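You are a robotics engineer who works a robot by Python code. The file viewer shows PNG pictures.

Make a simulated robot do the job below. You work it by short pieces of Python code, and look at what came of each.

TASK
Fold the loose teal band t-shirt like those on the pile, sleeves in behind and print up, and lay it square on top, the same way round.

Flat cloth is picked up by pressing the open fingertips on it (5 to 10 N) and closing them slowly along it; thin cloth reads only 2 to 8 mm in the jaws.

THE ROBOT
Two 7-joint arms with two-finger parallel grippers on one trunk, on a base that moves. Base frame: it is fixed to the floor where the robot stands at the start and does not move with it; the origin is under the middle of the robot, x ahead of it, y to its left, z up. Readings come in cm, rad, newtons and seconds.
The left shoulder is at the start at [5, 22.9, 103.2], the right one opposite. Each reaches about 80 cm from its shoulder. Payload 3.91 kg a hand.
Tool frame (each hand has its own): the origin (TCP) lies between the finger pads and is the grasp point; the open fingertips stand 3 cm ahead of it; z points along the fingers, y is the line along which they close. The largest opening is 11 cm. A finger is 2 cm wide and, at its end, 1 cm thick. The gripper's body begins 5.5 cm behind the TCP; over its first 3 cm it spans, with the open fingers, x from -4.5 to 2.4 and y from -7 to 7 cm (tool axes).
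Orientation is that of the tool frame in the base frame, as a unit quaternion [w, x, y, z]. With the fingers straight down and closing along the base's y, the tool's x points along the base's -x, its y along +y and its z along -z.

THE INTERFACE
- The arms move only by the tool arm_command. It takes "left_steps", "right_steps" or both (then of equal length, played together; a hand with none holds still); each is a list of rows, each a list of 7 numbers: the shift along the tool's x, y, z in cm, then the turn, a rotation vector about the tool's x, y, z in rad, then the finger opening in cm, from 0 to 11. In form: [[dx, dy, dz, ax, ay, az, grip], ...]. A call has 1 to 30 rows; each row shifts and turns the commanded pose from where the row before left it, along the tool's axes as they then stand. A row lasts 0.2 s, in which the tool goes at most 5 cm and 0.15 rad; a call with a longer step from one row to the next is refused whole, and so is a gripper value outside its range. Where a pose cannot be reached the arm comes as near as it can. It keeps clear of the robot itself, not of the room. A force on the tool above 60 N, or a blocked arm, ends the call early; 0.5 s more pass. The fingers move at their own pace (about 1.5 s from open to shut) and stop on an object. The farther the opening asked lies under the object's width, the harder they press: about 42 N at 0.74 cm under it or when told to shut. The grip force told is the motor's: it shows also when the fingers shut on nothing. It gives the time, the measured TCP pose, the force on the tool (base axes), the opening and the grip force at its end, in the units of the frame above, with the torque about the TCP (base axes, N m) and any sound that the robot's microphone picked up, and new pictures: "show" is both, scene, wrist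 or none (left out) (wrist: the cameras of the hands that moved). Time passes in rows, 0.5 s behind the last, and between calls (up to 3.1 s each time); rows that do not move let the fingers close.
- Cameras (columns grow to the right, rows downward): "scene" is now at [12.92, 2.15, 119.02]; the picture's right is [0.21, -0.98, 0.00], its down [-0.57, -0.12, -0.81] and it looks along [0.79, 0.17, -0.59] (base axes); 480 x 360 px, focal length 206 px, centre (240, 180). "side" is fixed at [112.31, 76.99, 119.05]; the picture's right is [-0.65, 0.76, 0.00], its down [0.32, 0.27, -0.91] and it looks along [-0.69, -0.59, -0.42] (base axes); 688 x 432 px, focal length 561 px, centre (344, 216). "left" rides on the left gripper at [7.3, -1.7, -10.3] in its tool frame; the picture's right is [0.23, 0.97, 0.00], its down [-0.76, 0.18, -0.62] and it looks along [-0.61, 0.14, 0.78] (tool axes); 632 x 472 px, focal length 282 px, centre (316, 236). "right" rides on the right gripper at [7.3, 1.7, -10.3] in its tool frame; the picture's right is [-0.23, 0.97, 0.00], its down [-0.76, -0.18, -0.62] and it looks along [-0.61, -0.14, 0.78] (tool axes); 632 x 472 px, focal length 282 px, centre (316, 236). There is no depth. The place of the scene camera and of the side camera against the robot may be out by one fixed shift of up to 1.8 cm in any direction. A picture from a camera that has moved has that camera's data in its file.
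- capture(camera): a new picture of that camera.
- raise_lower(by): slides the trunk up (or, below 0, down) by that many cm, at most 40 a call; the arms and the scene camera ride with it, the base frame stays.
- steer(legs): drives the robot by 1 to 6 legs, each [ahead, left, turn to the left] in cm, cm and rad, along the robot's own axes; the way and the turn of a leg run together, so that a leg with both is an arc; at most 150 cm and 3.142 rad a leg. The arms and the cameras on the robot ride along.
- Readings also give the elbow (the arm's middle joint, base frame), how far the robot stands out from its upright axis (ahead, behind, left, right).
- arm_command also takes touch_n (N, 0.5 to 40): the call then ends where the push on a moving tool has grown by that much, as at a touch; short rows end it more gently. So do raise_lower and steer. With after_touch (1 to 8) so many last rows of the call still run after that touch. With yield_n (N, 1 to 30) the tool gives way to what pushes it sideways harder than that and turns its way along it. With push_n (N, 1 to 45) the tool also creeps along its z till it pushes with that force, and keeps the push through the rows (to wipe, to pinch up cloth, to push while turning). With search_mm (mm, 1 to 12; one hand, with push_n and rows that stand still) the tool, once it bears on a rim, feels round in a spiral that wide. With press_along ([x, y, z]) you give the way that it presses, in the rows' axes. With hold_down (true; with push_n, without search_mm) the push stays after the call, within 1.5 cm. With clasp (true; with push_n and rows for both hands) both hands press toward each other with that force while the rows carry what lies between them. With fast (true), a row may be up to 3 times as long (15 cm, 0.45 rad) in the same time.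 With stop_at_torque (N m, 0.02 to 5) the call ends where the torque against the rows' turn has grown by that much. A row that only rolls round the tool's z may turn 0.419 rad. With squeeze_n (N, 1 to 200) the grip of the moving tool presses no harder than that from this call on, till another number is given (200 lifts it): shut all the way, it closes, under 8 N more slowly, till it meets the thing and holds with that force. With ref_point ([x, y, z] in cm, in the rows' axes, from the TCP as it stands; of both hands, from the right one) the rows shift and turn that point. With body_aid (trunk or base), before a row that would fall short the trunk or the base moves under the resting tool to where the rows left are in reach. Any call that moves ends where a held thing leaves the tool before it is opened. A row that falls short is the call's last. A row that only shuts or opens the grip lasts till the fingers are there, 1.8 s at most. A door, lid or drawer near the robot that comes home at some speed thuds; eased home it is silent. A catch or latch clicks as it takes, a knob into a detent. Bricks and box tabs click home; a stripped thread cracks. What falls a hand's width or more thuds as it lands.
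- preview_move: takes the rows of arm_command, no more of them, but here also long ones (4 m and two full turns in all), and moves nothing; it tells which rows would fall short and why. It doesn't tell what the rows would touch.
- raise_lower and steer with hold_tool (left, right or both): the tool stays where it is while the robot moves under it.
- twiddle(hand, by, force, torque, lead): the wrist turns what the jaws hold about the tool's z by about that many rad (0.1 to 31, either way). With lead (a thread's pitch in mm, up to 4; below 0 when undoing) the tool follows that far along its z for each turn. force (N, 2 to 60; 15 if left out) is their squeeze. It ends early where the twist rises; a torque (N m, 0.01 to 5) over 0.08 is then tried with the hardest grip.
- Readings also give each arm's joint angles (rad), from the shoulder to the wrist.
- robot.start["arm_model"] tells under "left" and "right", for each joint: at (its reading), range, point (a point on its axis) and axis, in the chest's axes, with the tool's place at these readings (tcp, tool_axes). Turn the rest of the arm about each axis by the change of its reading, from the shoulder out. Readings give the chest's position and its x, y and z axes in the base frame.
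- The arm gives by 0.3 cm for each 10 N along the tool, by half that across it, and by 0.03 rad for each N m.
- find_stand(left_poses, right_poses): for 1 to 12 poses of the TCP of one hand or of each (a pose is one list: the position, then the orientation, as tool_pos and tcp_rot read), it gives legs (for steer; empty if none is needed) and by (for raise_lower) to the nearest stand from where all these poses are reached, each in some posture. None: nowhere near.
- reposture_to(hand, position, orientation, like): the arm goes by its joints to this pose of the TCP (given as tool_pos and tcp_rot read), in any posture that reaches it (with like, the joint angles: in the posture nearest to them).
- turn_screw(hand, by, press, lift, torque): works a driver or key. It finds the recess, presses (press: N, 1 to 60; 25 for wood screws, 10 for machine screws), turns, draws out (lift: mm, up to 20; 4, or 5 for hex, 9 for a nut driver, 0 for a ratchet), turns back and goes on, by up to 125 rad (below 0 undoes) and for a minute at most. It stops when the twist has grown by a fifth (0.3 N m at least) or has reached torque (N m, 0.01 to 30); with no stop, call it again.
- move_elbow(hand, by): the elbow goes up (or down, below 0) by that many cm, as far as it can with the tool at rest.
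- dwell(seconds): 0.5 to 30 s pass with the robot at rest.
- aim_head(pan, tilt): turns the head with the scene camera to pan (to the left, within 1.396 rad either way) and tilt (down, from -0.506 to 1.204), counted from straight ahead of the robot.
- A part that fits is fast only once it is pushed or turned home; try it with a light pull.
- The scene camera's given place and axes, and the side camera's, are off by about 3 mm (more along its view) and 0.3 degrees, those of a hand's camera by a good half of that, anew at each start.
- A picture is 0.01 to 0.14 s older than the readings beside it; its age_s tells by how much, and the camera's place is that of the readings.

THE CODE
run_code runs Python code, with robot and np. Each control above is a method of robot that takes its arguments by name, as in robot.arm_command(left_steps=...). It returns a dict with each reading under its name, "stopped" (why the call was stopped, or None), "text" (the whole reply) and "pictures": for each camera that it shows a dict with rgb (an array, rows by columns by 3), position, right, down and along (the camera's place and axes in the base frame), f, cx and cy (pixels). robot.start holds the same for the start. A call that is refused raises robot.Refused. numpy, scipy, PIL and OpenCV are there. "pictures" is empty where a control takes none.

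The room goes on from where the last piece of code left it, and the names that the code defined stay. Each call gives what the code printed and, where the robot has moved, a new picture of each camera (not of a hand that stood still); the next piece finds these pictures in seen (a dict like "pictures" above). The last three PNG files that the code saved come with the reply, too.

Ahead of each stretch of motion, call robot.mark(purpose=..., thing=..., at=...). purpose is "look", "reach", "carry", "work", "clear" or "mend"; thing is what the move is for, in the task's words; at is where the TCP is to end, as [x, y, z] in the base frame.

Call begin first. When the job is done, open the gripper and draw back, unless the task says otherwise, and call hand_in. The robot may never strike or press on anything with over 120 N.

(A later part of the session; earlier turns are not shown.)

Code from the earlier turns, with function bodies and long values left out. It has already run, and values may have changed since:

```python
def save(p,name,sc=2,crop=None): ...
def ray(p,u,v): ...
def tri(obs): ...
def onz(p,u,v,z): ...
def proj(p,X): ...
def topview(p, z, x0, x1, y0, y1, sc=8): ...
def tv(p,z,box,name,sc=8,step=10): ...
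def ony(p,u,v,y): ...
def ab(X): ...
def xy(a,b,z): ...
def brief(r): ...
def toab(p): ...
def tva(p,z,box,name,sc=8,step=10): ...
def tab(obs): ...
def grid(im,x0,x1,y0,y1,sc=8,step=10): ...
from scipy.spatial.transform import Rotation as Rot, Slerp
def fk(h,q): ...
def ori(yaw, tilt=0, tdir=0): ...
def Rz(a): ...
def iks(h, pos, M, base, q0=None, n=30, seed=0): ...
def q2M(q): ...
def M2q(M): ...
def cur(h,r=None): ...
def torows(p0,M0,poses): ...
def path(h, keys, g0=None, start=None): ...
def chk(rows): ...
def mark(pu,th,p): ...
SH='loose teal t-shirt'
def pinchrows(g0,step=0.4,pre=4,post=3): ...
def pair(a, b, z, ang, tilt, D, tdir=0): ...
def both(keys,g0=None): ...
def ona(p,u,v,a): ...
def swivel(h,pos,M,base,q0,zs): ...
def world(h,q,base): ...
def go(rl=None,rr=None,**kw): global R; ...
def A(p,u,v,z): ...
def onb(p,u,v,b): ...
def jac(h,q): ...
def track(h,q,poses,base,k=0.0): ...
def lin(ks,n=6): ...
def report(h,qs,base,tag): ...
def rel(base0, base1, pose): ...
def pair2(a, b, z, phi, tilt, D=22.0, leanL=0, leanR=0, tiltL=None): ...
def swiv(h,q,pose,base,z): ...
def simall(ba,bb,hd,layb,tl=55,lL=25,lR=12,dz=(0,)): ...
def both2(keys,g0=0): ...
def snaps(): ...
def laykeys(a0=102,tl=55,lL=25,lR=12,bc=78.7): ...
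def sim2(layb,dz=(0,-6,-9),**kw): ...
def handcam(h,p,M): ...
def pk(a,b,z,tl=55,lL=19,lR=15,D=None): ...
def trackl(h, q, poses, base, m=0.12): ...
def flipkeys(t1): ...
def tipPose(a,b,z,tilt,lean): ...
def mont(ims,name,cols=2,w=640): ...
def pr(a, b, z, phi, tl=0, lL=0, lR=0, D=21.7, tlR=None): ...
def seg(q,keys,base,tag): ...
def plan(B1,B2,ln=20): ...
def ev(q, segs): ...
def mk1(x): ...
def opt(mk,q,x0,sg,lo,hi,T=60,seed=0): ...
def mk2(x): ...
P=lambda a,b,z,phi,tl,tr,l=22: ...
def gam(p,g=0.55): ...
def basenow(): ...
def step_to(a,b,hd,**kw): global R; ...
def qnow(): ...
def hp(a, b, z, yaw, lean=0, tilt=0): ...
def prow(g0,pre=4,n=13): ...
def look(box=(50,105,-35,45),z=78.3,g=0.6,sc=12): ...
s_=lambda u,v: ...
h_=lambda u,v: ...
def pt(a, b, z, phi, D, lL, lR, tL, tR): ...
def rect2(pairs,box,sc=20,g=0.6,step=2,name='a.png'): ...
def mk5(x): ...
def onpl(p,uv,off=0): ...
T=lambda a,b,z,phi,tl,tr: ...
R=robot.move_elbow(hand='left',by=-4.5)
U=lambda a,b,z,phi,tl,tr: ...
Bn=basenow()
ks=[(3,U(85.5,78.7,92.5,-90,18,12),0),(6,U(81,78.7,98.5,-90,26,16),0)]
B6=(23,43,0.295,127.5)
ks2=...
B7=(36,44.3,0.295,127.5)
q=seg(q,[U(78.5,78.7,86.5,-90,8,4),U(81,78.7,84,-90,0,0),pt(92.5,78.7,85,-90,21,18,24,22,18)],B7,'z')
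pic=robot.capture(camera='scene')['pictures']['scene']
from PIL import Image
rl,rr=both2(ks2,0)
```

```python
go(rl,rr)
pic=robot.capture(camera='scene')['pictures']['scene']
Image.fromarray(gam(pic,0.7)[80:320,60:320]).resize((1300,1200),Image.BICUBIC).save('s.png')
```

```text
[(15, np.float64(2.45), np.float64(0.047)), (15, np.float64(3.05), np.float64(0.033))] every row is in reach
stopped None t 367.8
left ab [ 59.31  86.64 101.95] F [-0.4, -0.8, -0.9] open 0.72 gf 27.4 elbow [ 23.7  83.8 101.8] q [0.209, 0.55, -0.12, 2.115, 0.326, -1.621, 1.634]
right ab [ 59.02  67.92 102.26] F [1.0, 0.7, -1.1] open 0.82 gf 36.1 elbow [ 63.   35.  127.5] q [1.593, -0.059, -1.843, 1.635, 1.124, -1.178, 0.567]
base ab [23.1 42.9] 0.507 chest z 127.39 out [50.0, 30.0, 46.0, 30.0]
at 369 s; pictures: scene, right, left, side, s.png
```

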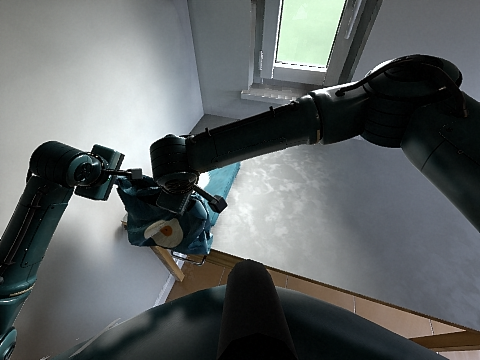

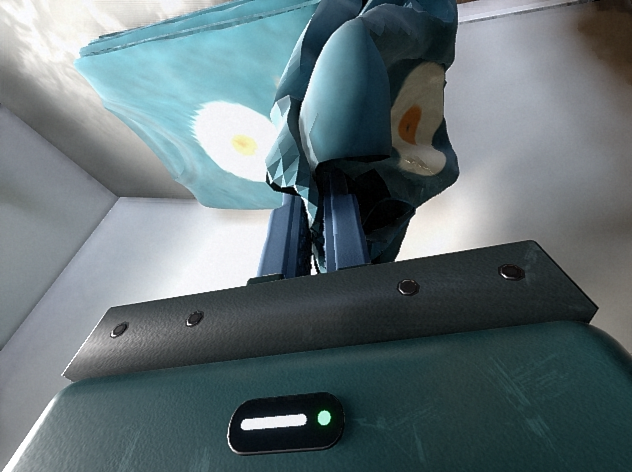

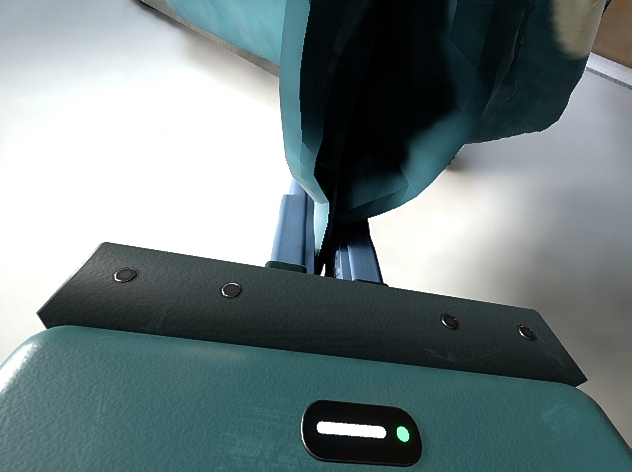

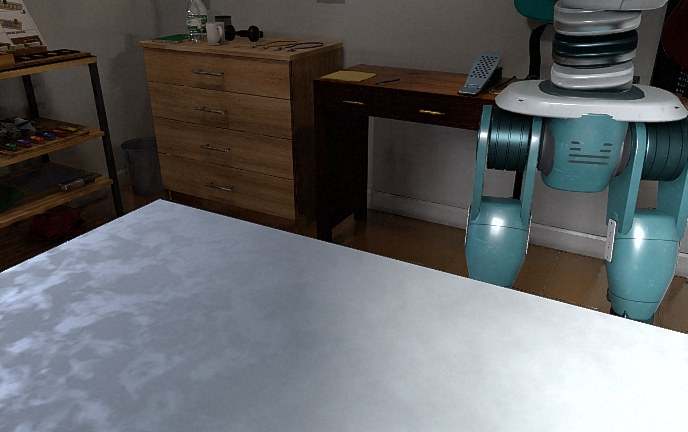

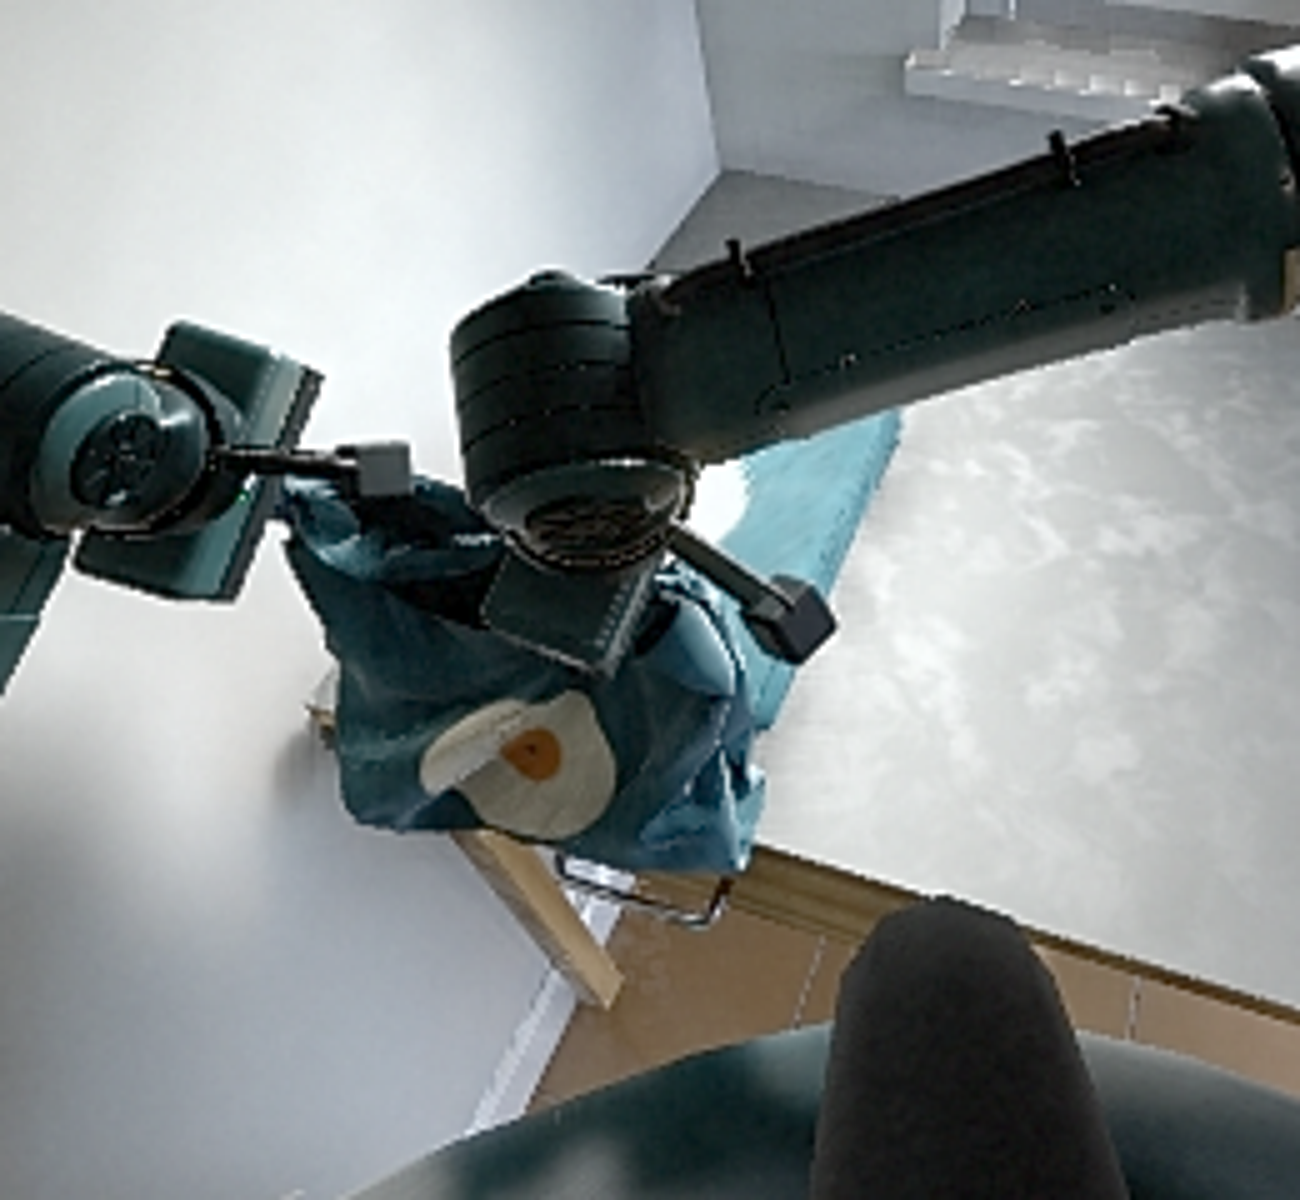

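```python
step_to(35.8,44.3,0.295)
pic=robot.capture(camera='scene')['pictures']['scene']
Image.fromarray(gam(pic,0.7)[100:340,40:300]).resize((1300,1200),Image.BICUBIC).save('s.png')
q_=dict(pic);q_['rgb']=gam(pic,0.7);tva(q_,81,(48,100,55,100),'a.png',16,5)
```

```text
stopped None t 370.3
left ab [ 72.24  87.94 101.97] F [0.1, -0.5, -0.8] open 0.72 gf 26.7 elbow [ 36.6  85.1 101.8] q [0.208, 0.55, -0.12, 2.115, 0.328, -1.621, 1.634]
right ab [ 71.88  69.24 102.26] F [0.6, 0.8, -0.8] open 0.82 gf 35.8 elbow [ 75.7  36.4 127.5] q [1.592, -0.059, -1.843, 1.634, 1.126, -1.178, 0.567]
base ab [36.2 44.3] 0.506 chest z 127.36 out [50.0, 30.0, 46.0, 30.0]
at 371 s; pictures: scene, right, left, side, s.png, a.png
```

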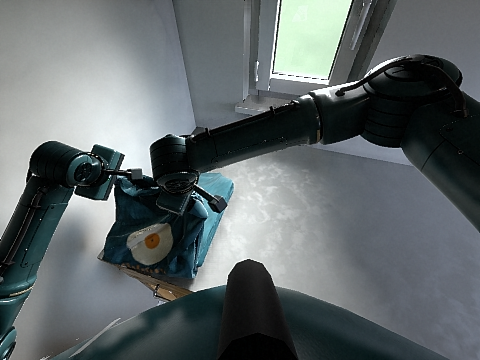

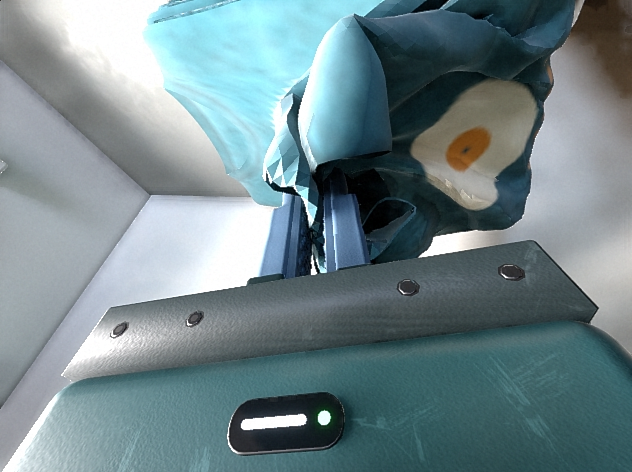

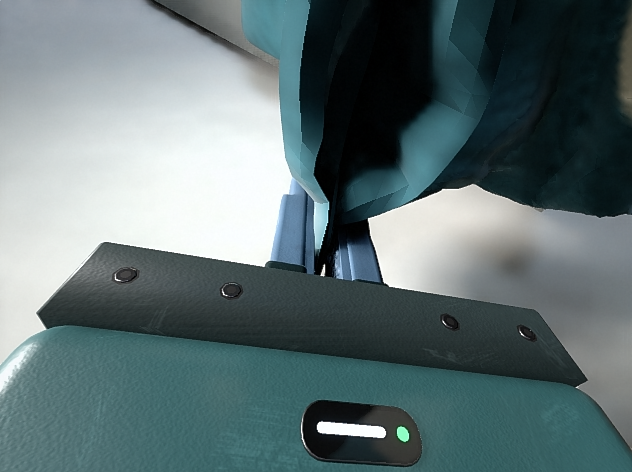

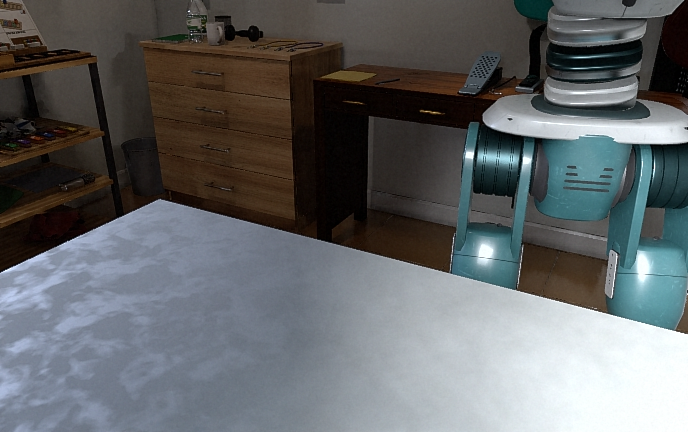

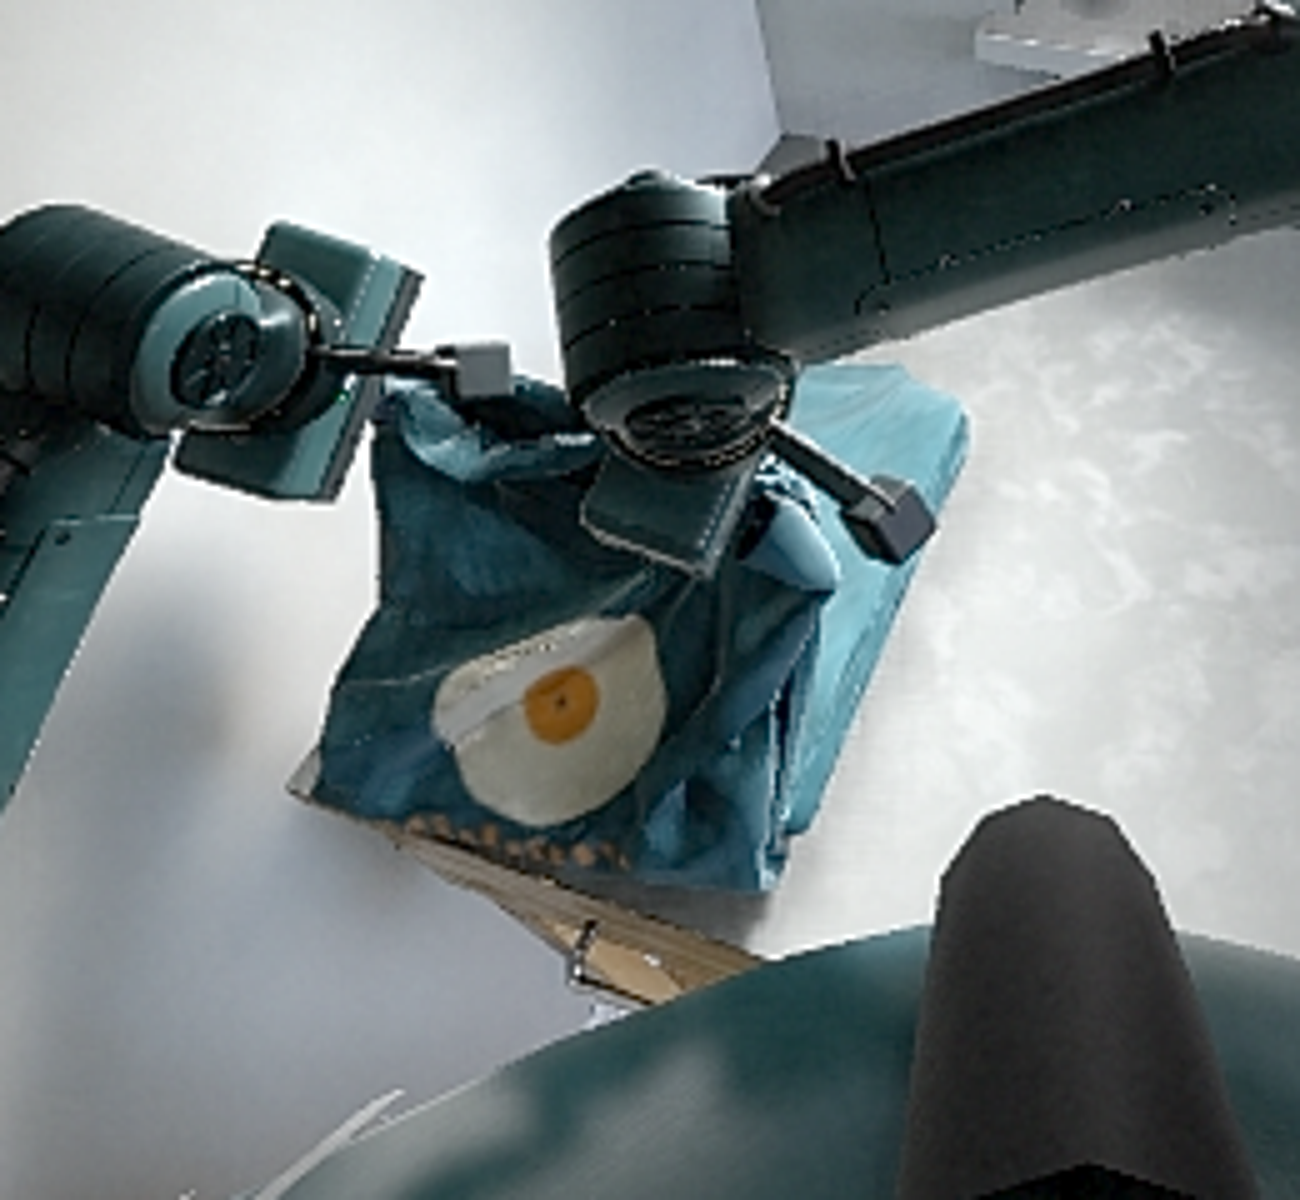

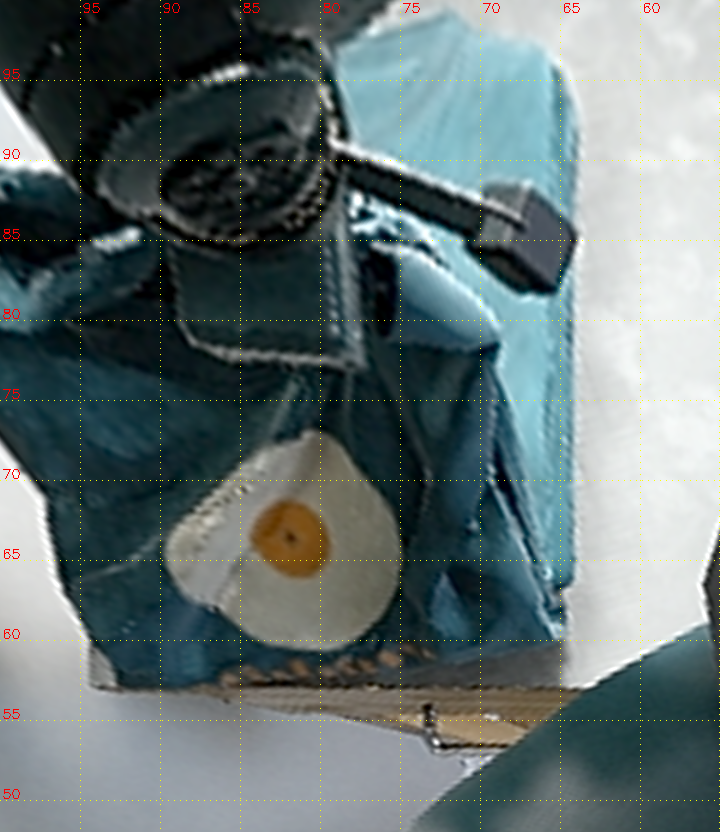

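```python
P_={c:robot.capture(camera=c)['pictures'][c] for c in('scene','right','left')}
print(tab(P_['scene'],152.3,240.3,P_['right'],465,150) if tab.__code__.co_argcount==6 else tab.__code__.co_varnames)
Image.fromarray(gam(P_['right'],0.7)[0:300,300:632]).resize((1328,1200),Image.BICUBIC).save('r.png')
```

```text
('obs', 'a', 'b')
at 371 s; pictures: r.png
```

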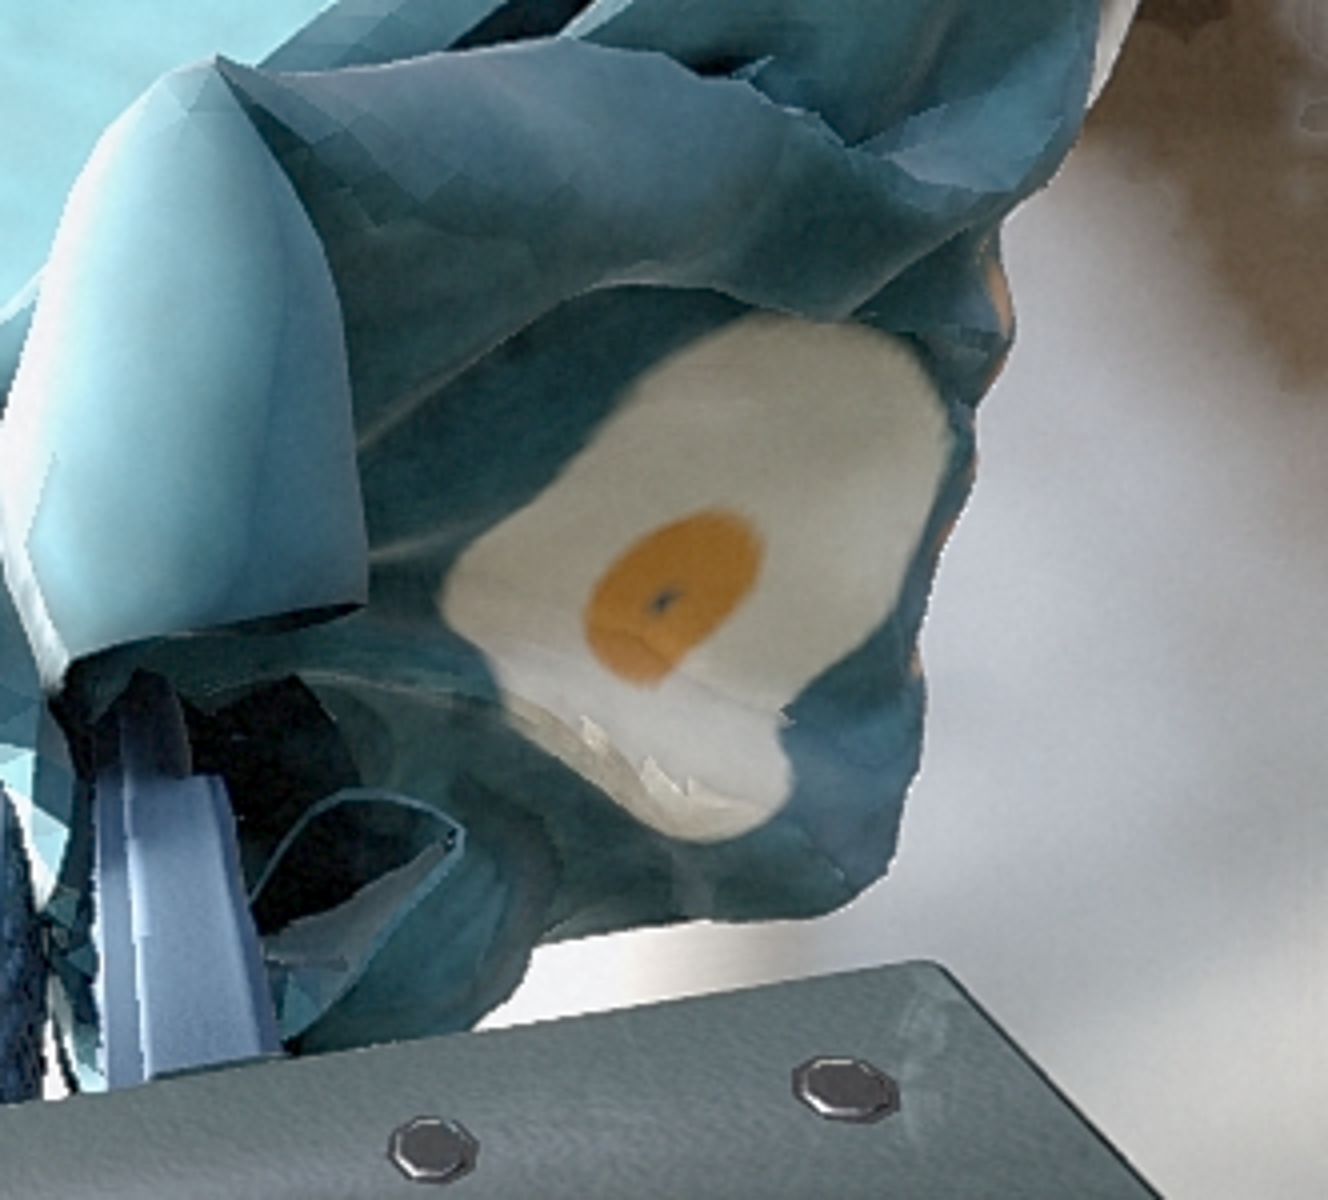

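```python
print(tab([(P_['scene'],40+561/5,100+702/5),(P_['right'],300+665/4,602/4)]))
print(tab([(P_['scene'],40+617/5,100+855/5),(P_['right'],300+995/4,280/4)]))
print(tab([(P_['scene'],40+420/5,100+824/5),(P_['right'],300+915/4,660/4)]))
for z in (79,81,83,85): print(z,A(P_['scene'],40+325/5,100+805/5,z),A(P_['scene'],40+770/5,100+890/5,z))
```

```text
(array([64.29, 78.06, 87.98]), array([0.15, 0.15]))
(array([59.1 , 73.47, 83.83]), array([0.85, 0.85]))
(array([57.41, 84.38, 83.3 ]), array([0.34, 0.34]))
79 [57.3 92.9 79. ] [60.6 65.4 79. ]
81 [56.9 91.4 81. ] [60.2 64.8 81. ]
83 [56.6 90.  83. ] [59.7 64.3 83. ]
85 [56.3 88.5 85. ] [59.3 63.7 85. ]
at 371 s; pictures: none, as the robot has not moved
```

```python
def Us(a,b,z,tl,tr,sk,D=18.6):
    return (hp(a+sk,b+D/2,z+0.3,-90,18,tl),hp(a-sk,b-D/2,z-0.2,-90,18,tr))
t1=U(78.5,78.7,86.5,-90,8,4);t2=Us(78.5,78.7,86.5,8,4,0,18.7)
print([np.round(t1[i][0]-t2[i][0],2) for i in (0,1)],[Rot.from_matrix(t1[i][1].T@t2[i][1]).magnitude() for i in (0,1)])
for h in('left','right'):
    p,M,g=cur(h);print(p+3*M[:,2],M[:,2])
kl=[(3,Us(71.5,79.3,96.5,22,12,0.5),0),(7,Us(75,79.1,93,17,9,1.0),0),(11,Us(78,78.9,88.8,11,6,1.15),0),(13,Us(78.5,78.9,86.5,8,4,1.15),0)]
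seg(qnow(),[k[1] for k in kl],basenow(),'lay')
rl,rr=both2(kl,0);print(robot.preview_move(left_steps=rl,right_steps=rr)['text'])
```

```text
[array([ 0. ,  0. , -0.3]), array([0. , 0. , 0.2])] [0.0, 0.0]
[73.81273345 88.78850869 99.55953025] [ 0.5243713   0.2818487  -0.80348992]
[72.81393962 70.11421179 99.5467868 ] [ 0.3105729   0.29256992 -0.9044044 ]
   lay left margin 0.23 (j6) |q6|min 1.64 maxstep 0.04 elbow b max 85 zmin 102 end q [ 0.53  0.35 -0.42  1.42  0.19 -1.66  1.59] elb [ 47.  82. 103.]
   lay right margin 0.34 (j2) |q6|min 0.88 maxstep 0.03 elbow b max 36 zmin 119 end q [ 1.3  -0.02 -1.89  1.23  1.3  -0.88  0.09] elb [ 75.  35. 119.]
every row is in reach
at 371 s; pictures: scene, side
```

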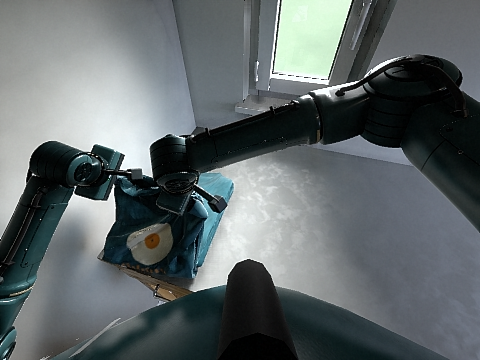

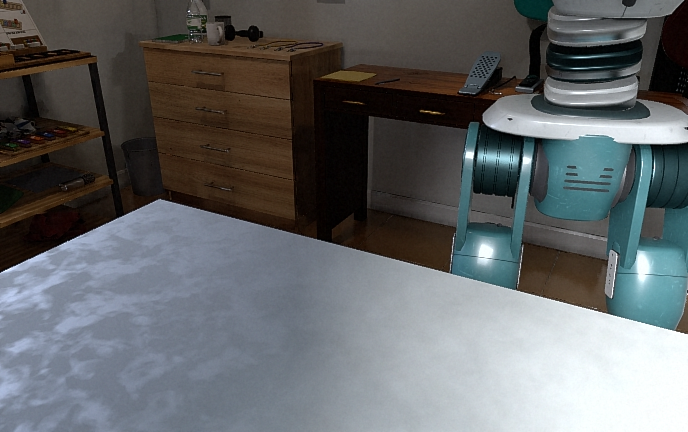

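```python
kl=[(3,Us(71.5,79.3,96.5,22,12,0.8),0),(7,Us(75,79.1,93,17,9,1.2),0),(11,Us(78,78.9,88.8,11,6,1.4),0),(13,Us(78.5,78.9,86.3,8,4,1.4),0)]
rl,rr=both2(kl,0);go(rl,rr)
pic=robot.capture(camera='scene')['pictures']['scene']
Image.fromarray(gam(pic,0.7)[100:340,40:300]).resize((1300,1200),Image.BICUBIC).save('s.png')
q_=dict(pic);q_['rgb']=gam(pic,0.7);tva(q_,84,(48,100,55,100),'a.png',16,5)
```

```text
[(13, np.float64(1.61), np.float64(0.063)), (13, np.float64(1.49), np.float64(0.039))] every row is in reach
stopped None t 373.7
left ab [79.58 87.23 89.45] F [0.2, -0.4, 0.1] open 0.72 gf 27.3 elbow [ 47.3  81.4 102.8] q [0.532, 0.332, -0.412, 1.398, 0.168, -1.648, 1.583]
right ab [77.   68.69 88.96] F [1.4, 1.0, 1.7] open 0.82 gf 36.0 elbow [ 75.   34.9 118.3] q [1.295, -0.021, -1.89, 1.229, 1.285, -0.878, 0.099]
base ab [36.2 44.3] 0.506 chest z 127.32 out [58.0, 30.0, 39.0, 30.0]
at 374 s; pictures: scene, right, left, side, s.png, a.png
```

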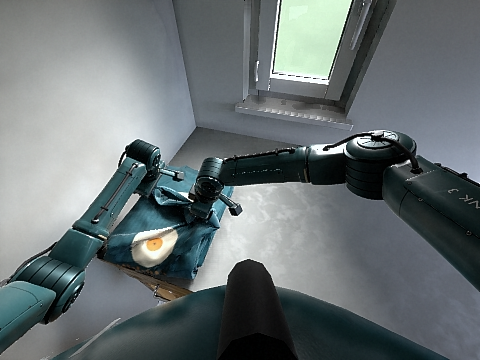

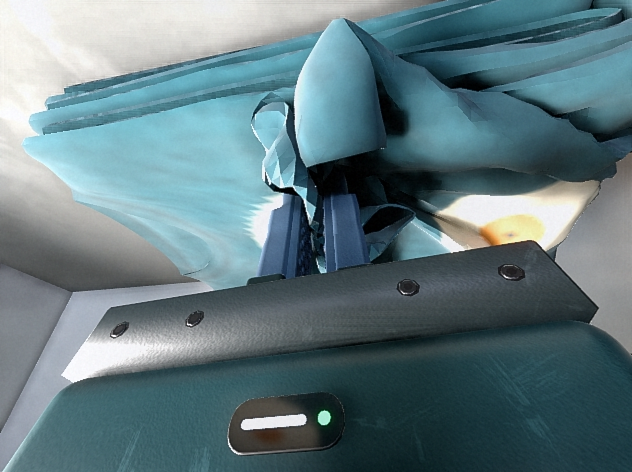

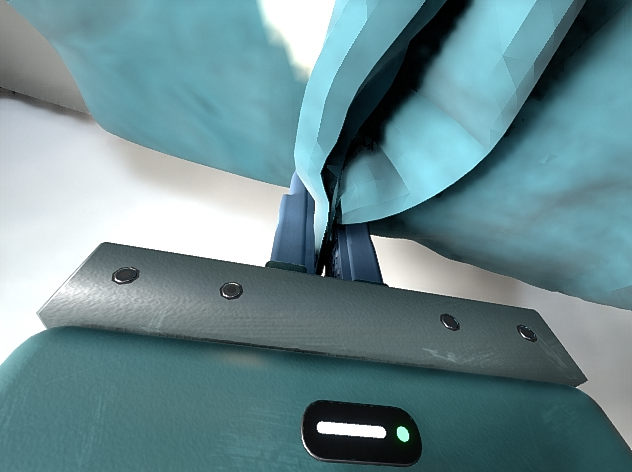

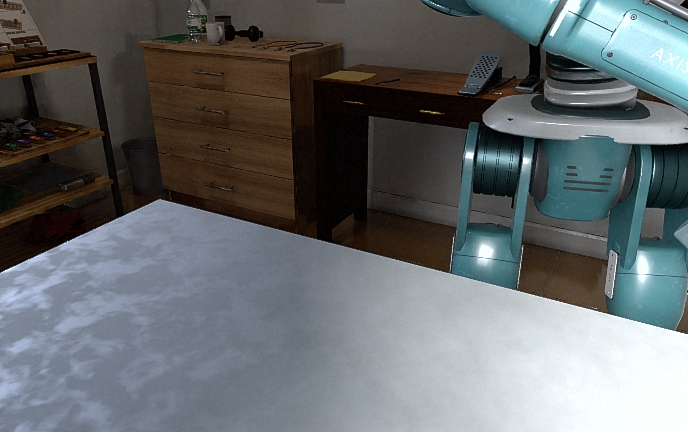

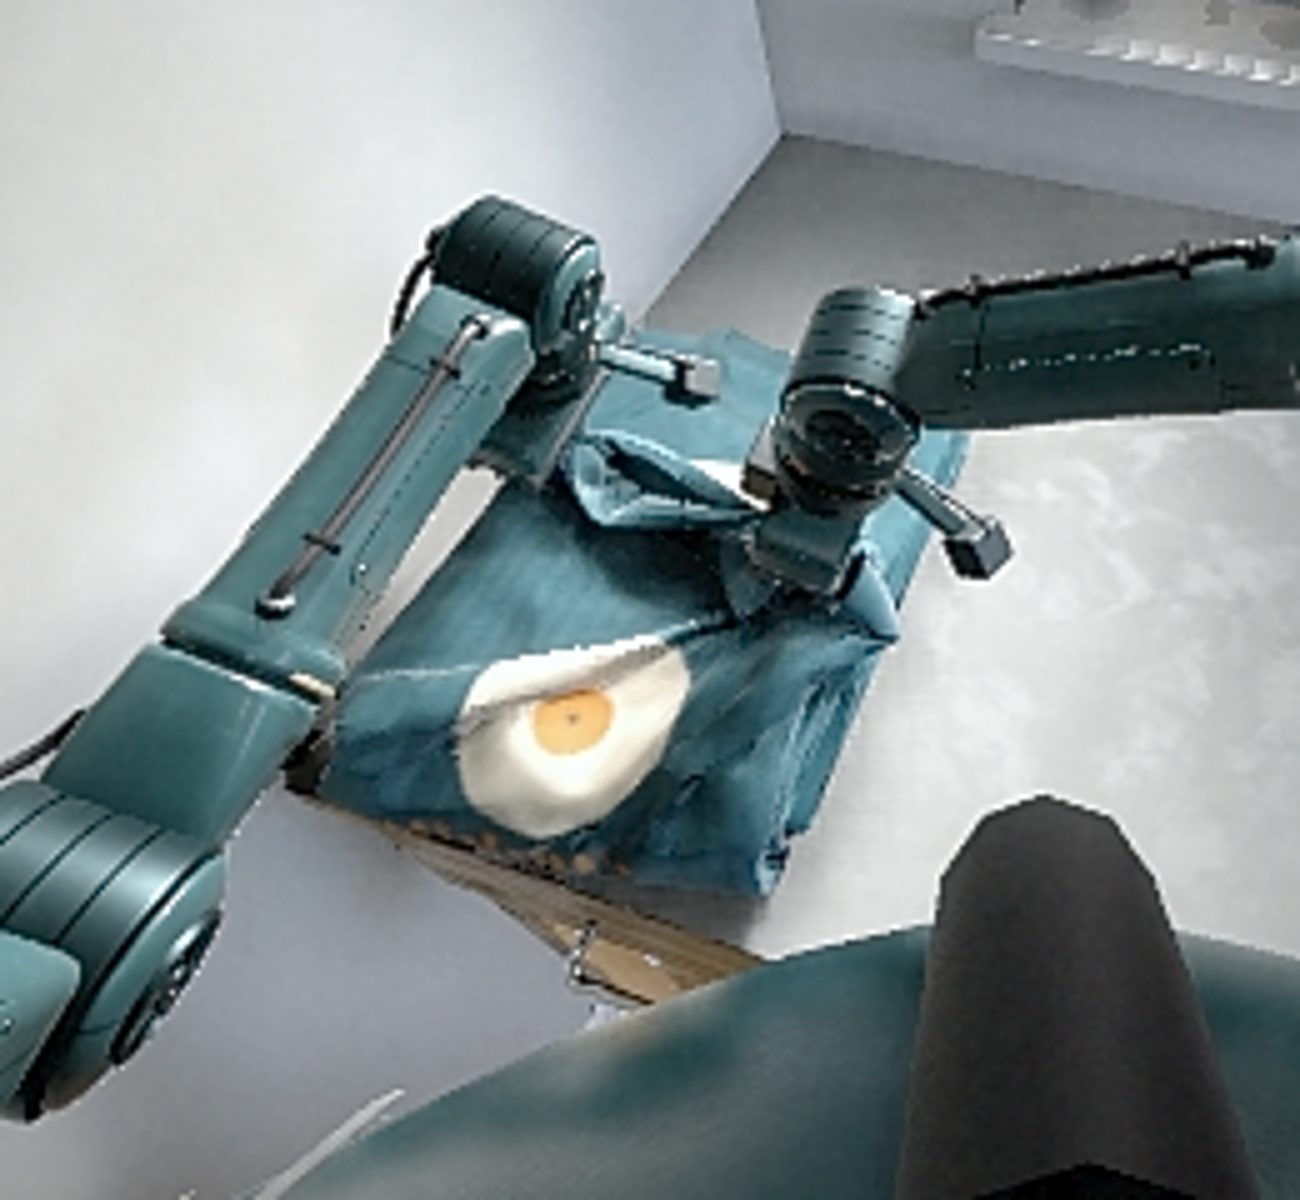

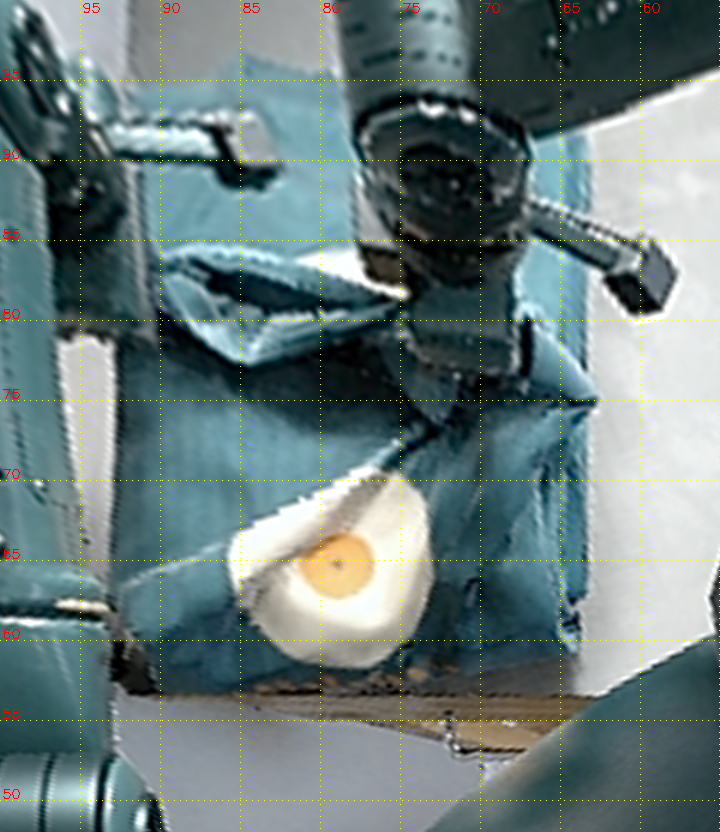

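```python
mark('mend',SH,(80,78.2,89.3))
kl=[(4,Us(79.9,78.9,86.5,8,4,1.4),3.6),(6,Us(79.9,78.9,86.5,8,4,1.4),3.6)]
rl,rr=both2(kl,0.8);go(rl,rr)
pic=robot.capture(camera='scene')['pictures']['scene']
Image.fromarray(gam(pic,0.7)[130:300,80:260]).resize((1260,1190),Image.BICUBIC).save('s.png')
```

```text
[(6, np.float64(0.52), np.float64(0.001)), (6, np.float64(0.51), np.float64(0.002))] every row is in reach
stopped None t 375.2
left ab [80.89 87.29 89.58] F [0.2, 0.0, -0.6] open 3.62 gf 0.0 elbow [ 48.6  81.2 103.3] q [0.574, 0.309, -0.417, 1.335, 0.161, -1.63, 1.576]
right ab [78.33 68.67 89.1 ] F [1.0, -0.1, 0.3] open 3.65 gf 0.1 elbow [ 75.   35.  118.2] q [1.292, -0.024, -1.868, 1.171, 1.339, -0.894, 0.014]
base ab [36.2 44.3] 0.506 chest z 127.31 out [60.0, 30.0, 38.0, 30.0]
at 375 s; pictures: scene, right, left, side, s.png
```

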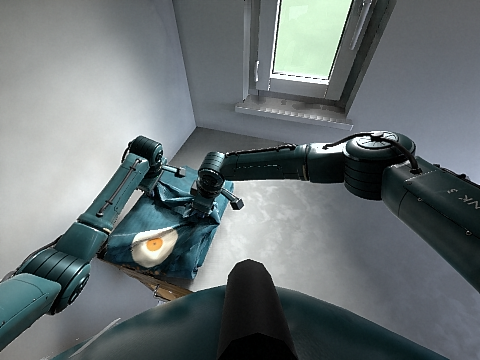

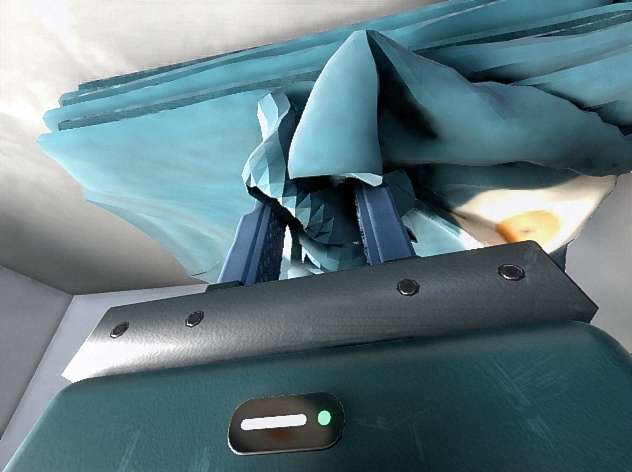

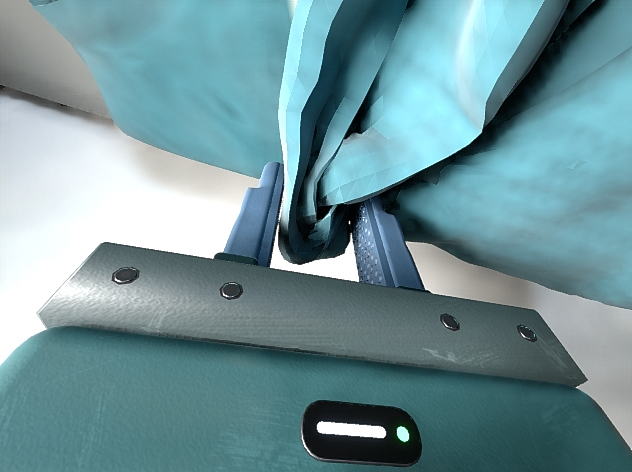

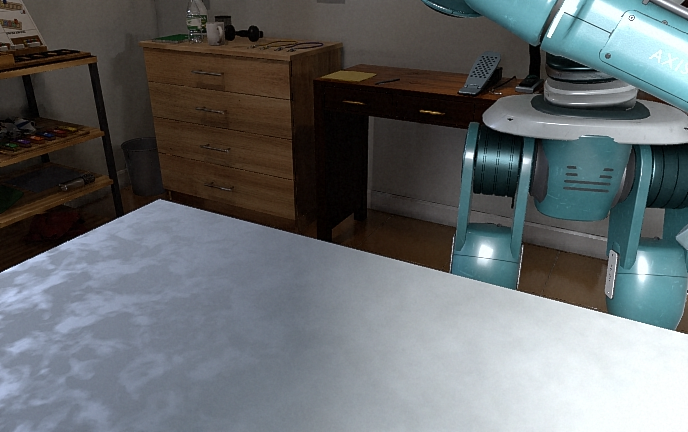

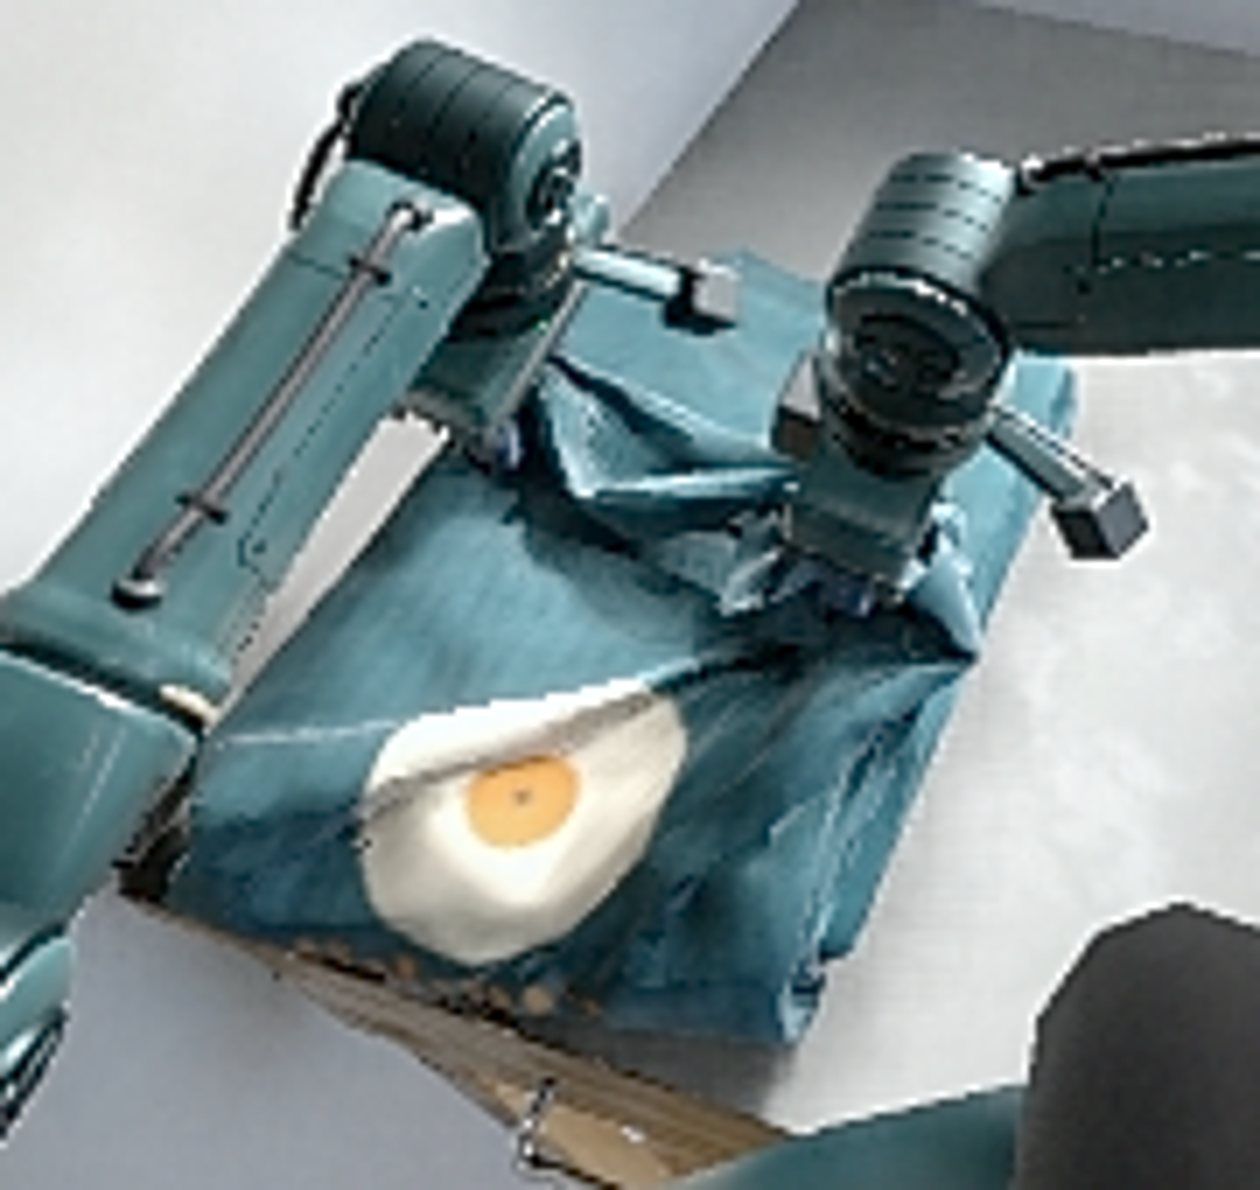

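```python
P_={c:robot.capture(camera=c)['pictures'][c] for c in('scene','right','left')}
Image.fromarray(gam(P_['right'],0.7)[10:300,190:490]).resize((1200,1160),Image.BICUBIC).save('r.png')
Image.fromarray(gam(P_['left'],0.7)[0:300,210:600]).resize((1365,1050),Image.BICUBIC).save('l.png')
```

```text
at 375 s; pictures: r.png, l.png
```

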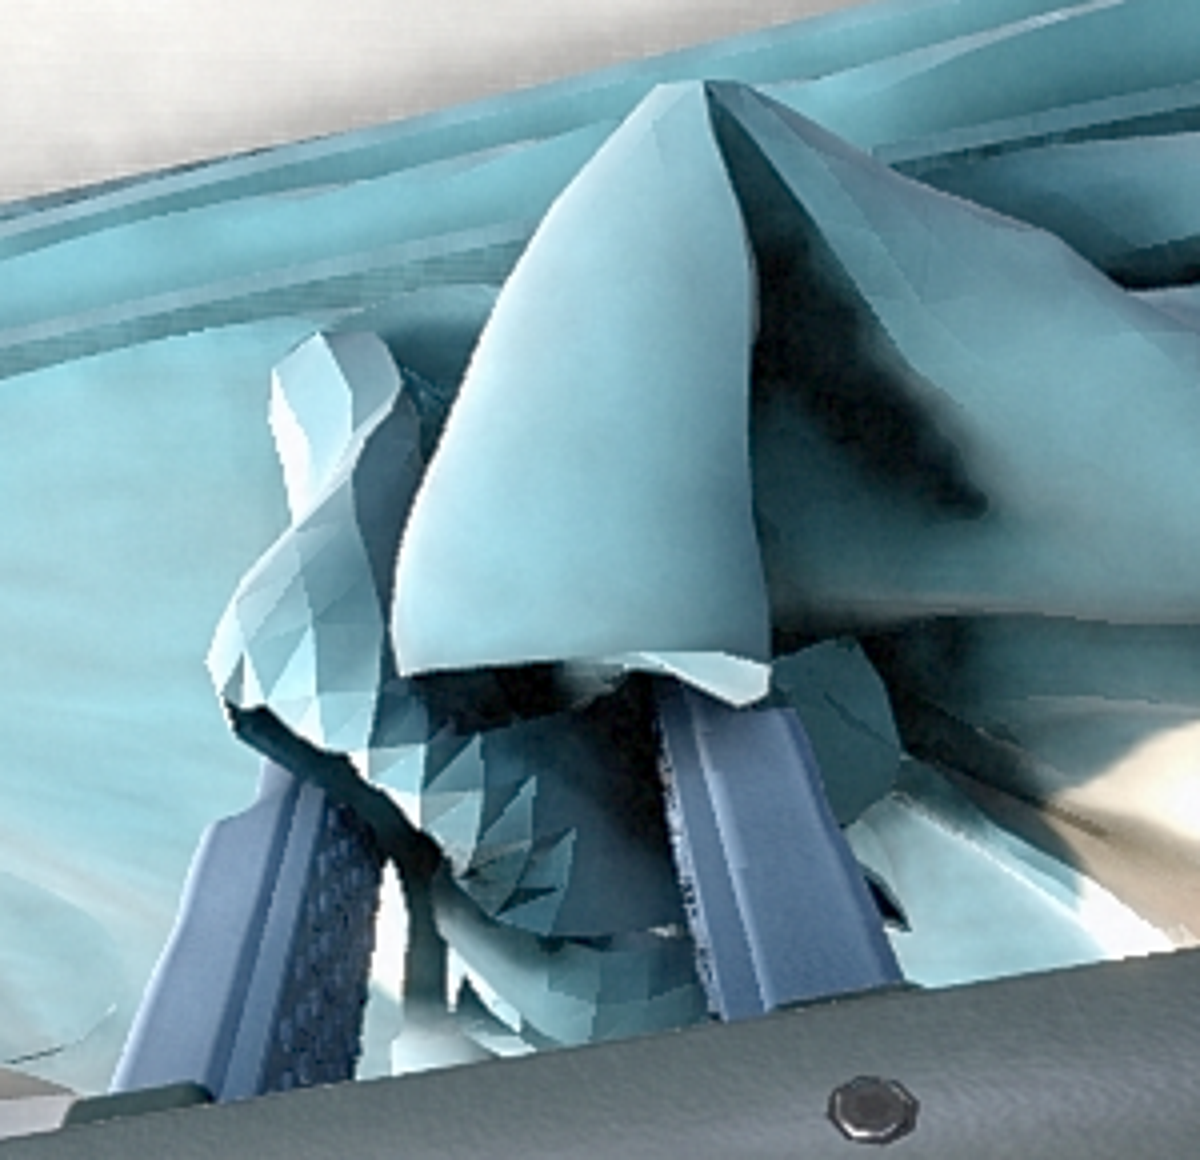

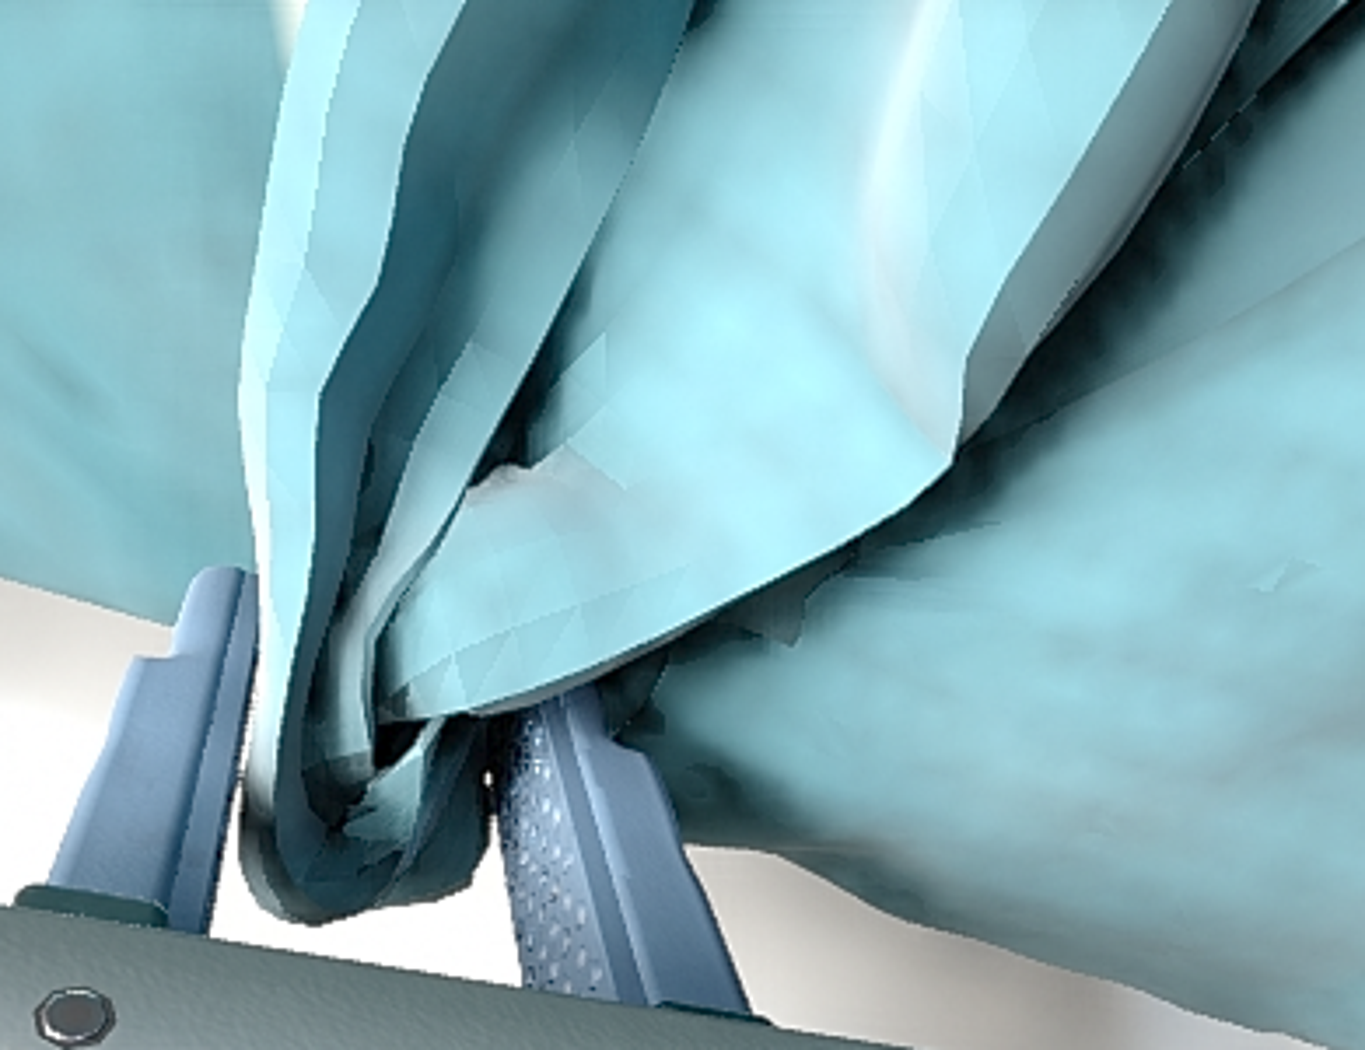

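```python
mark('mend',SH,(80,76.5,96))
kl=[(2,Us(80.0,78.4,88,8,4,1.4),4.2),(6,Us(79.6,77.0,93,8,4,1.4),4.2)]
rl,rr=both2(kl,3.6);go(rl,rr)
P_={c:robot.capture(camera=c)['pictures'][c] for c in('scene','right','left')}
pic=P_['scene']
Image.fromarray(gam(pic,0.7)[130:300,80:260]).resize((1260,1190),Image.BICUBIC).save('s.png')
Image.fromarray(gam(P_['right'],0.7)[0:300,160:560]).resize((1400,1050),Image.BICUBIC).save('r.png')
Image.fromarray(gam(P_['left'],0.7)[0:300,160:560]).resize((1400,1050),Image.BICUBIC).save('l.png')
```

```text
[(6, np.float64(1.55), np.float64(0.002)), (6, np.float64(1.55), np.float64(0.003))] every row is in reach
stopped None t 377.1
left ab [80.56 85.42 96.15] F [0.0, 0.3, -0.6] open 4.22 gf 0.0 elbow [ 49.6  81.6 104.3] q [0.623, 0.316, -0.419, 1.501, 0.187, -1.836, 1.593]
right ab [77.96 66.81 95.64] F [1.1, -0.1, 0.0] open 4.25 gf 0.0 elbow [ 76.9  32.2 122.4] q [1.428, 0.08, -1.831, 1.398, 1.372, -0.976, 0.101]
base ab [36.2 44.3] 0.506 chest z 127.38 out [59.0, 30.0, 39.0, 30.0]
at 378 s; pictures: scene, right, left, side, s.png, r.png, l.png
```

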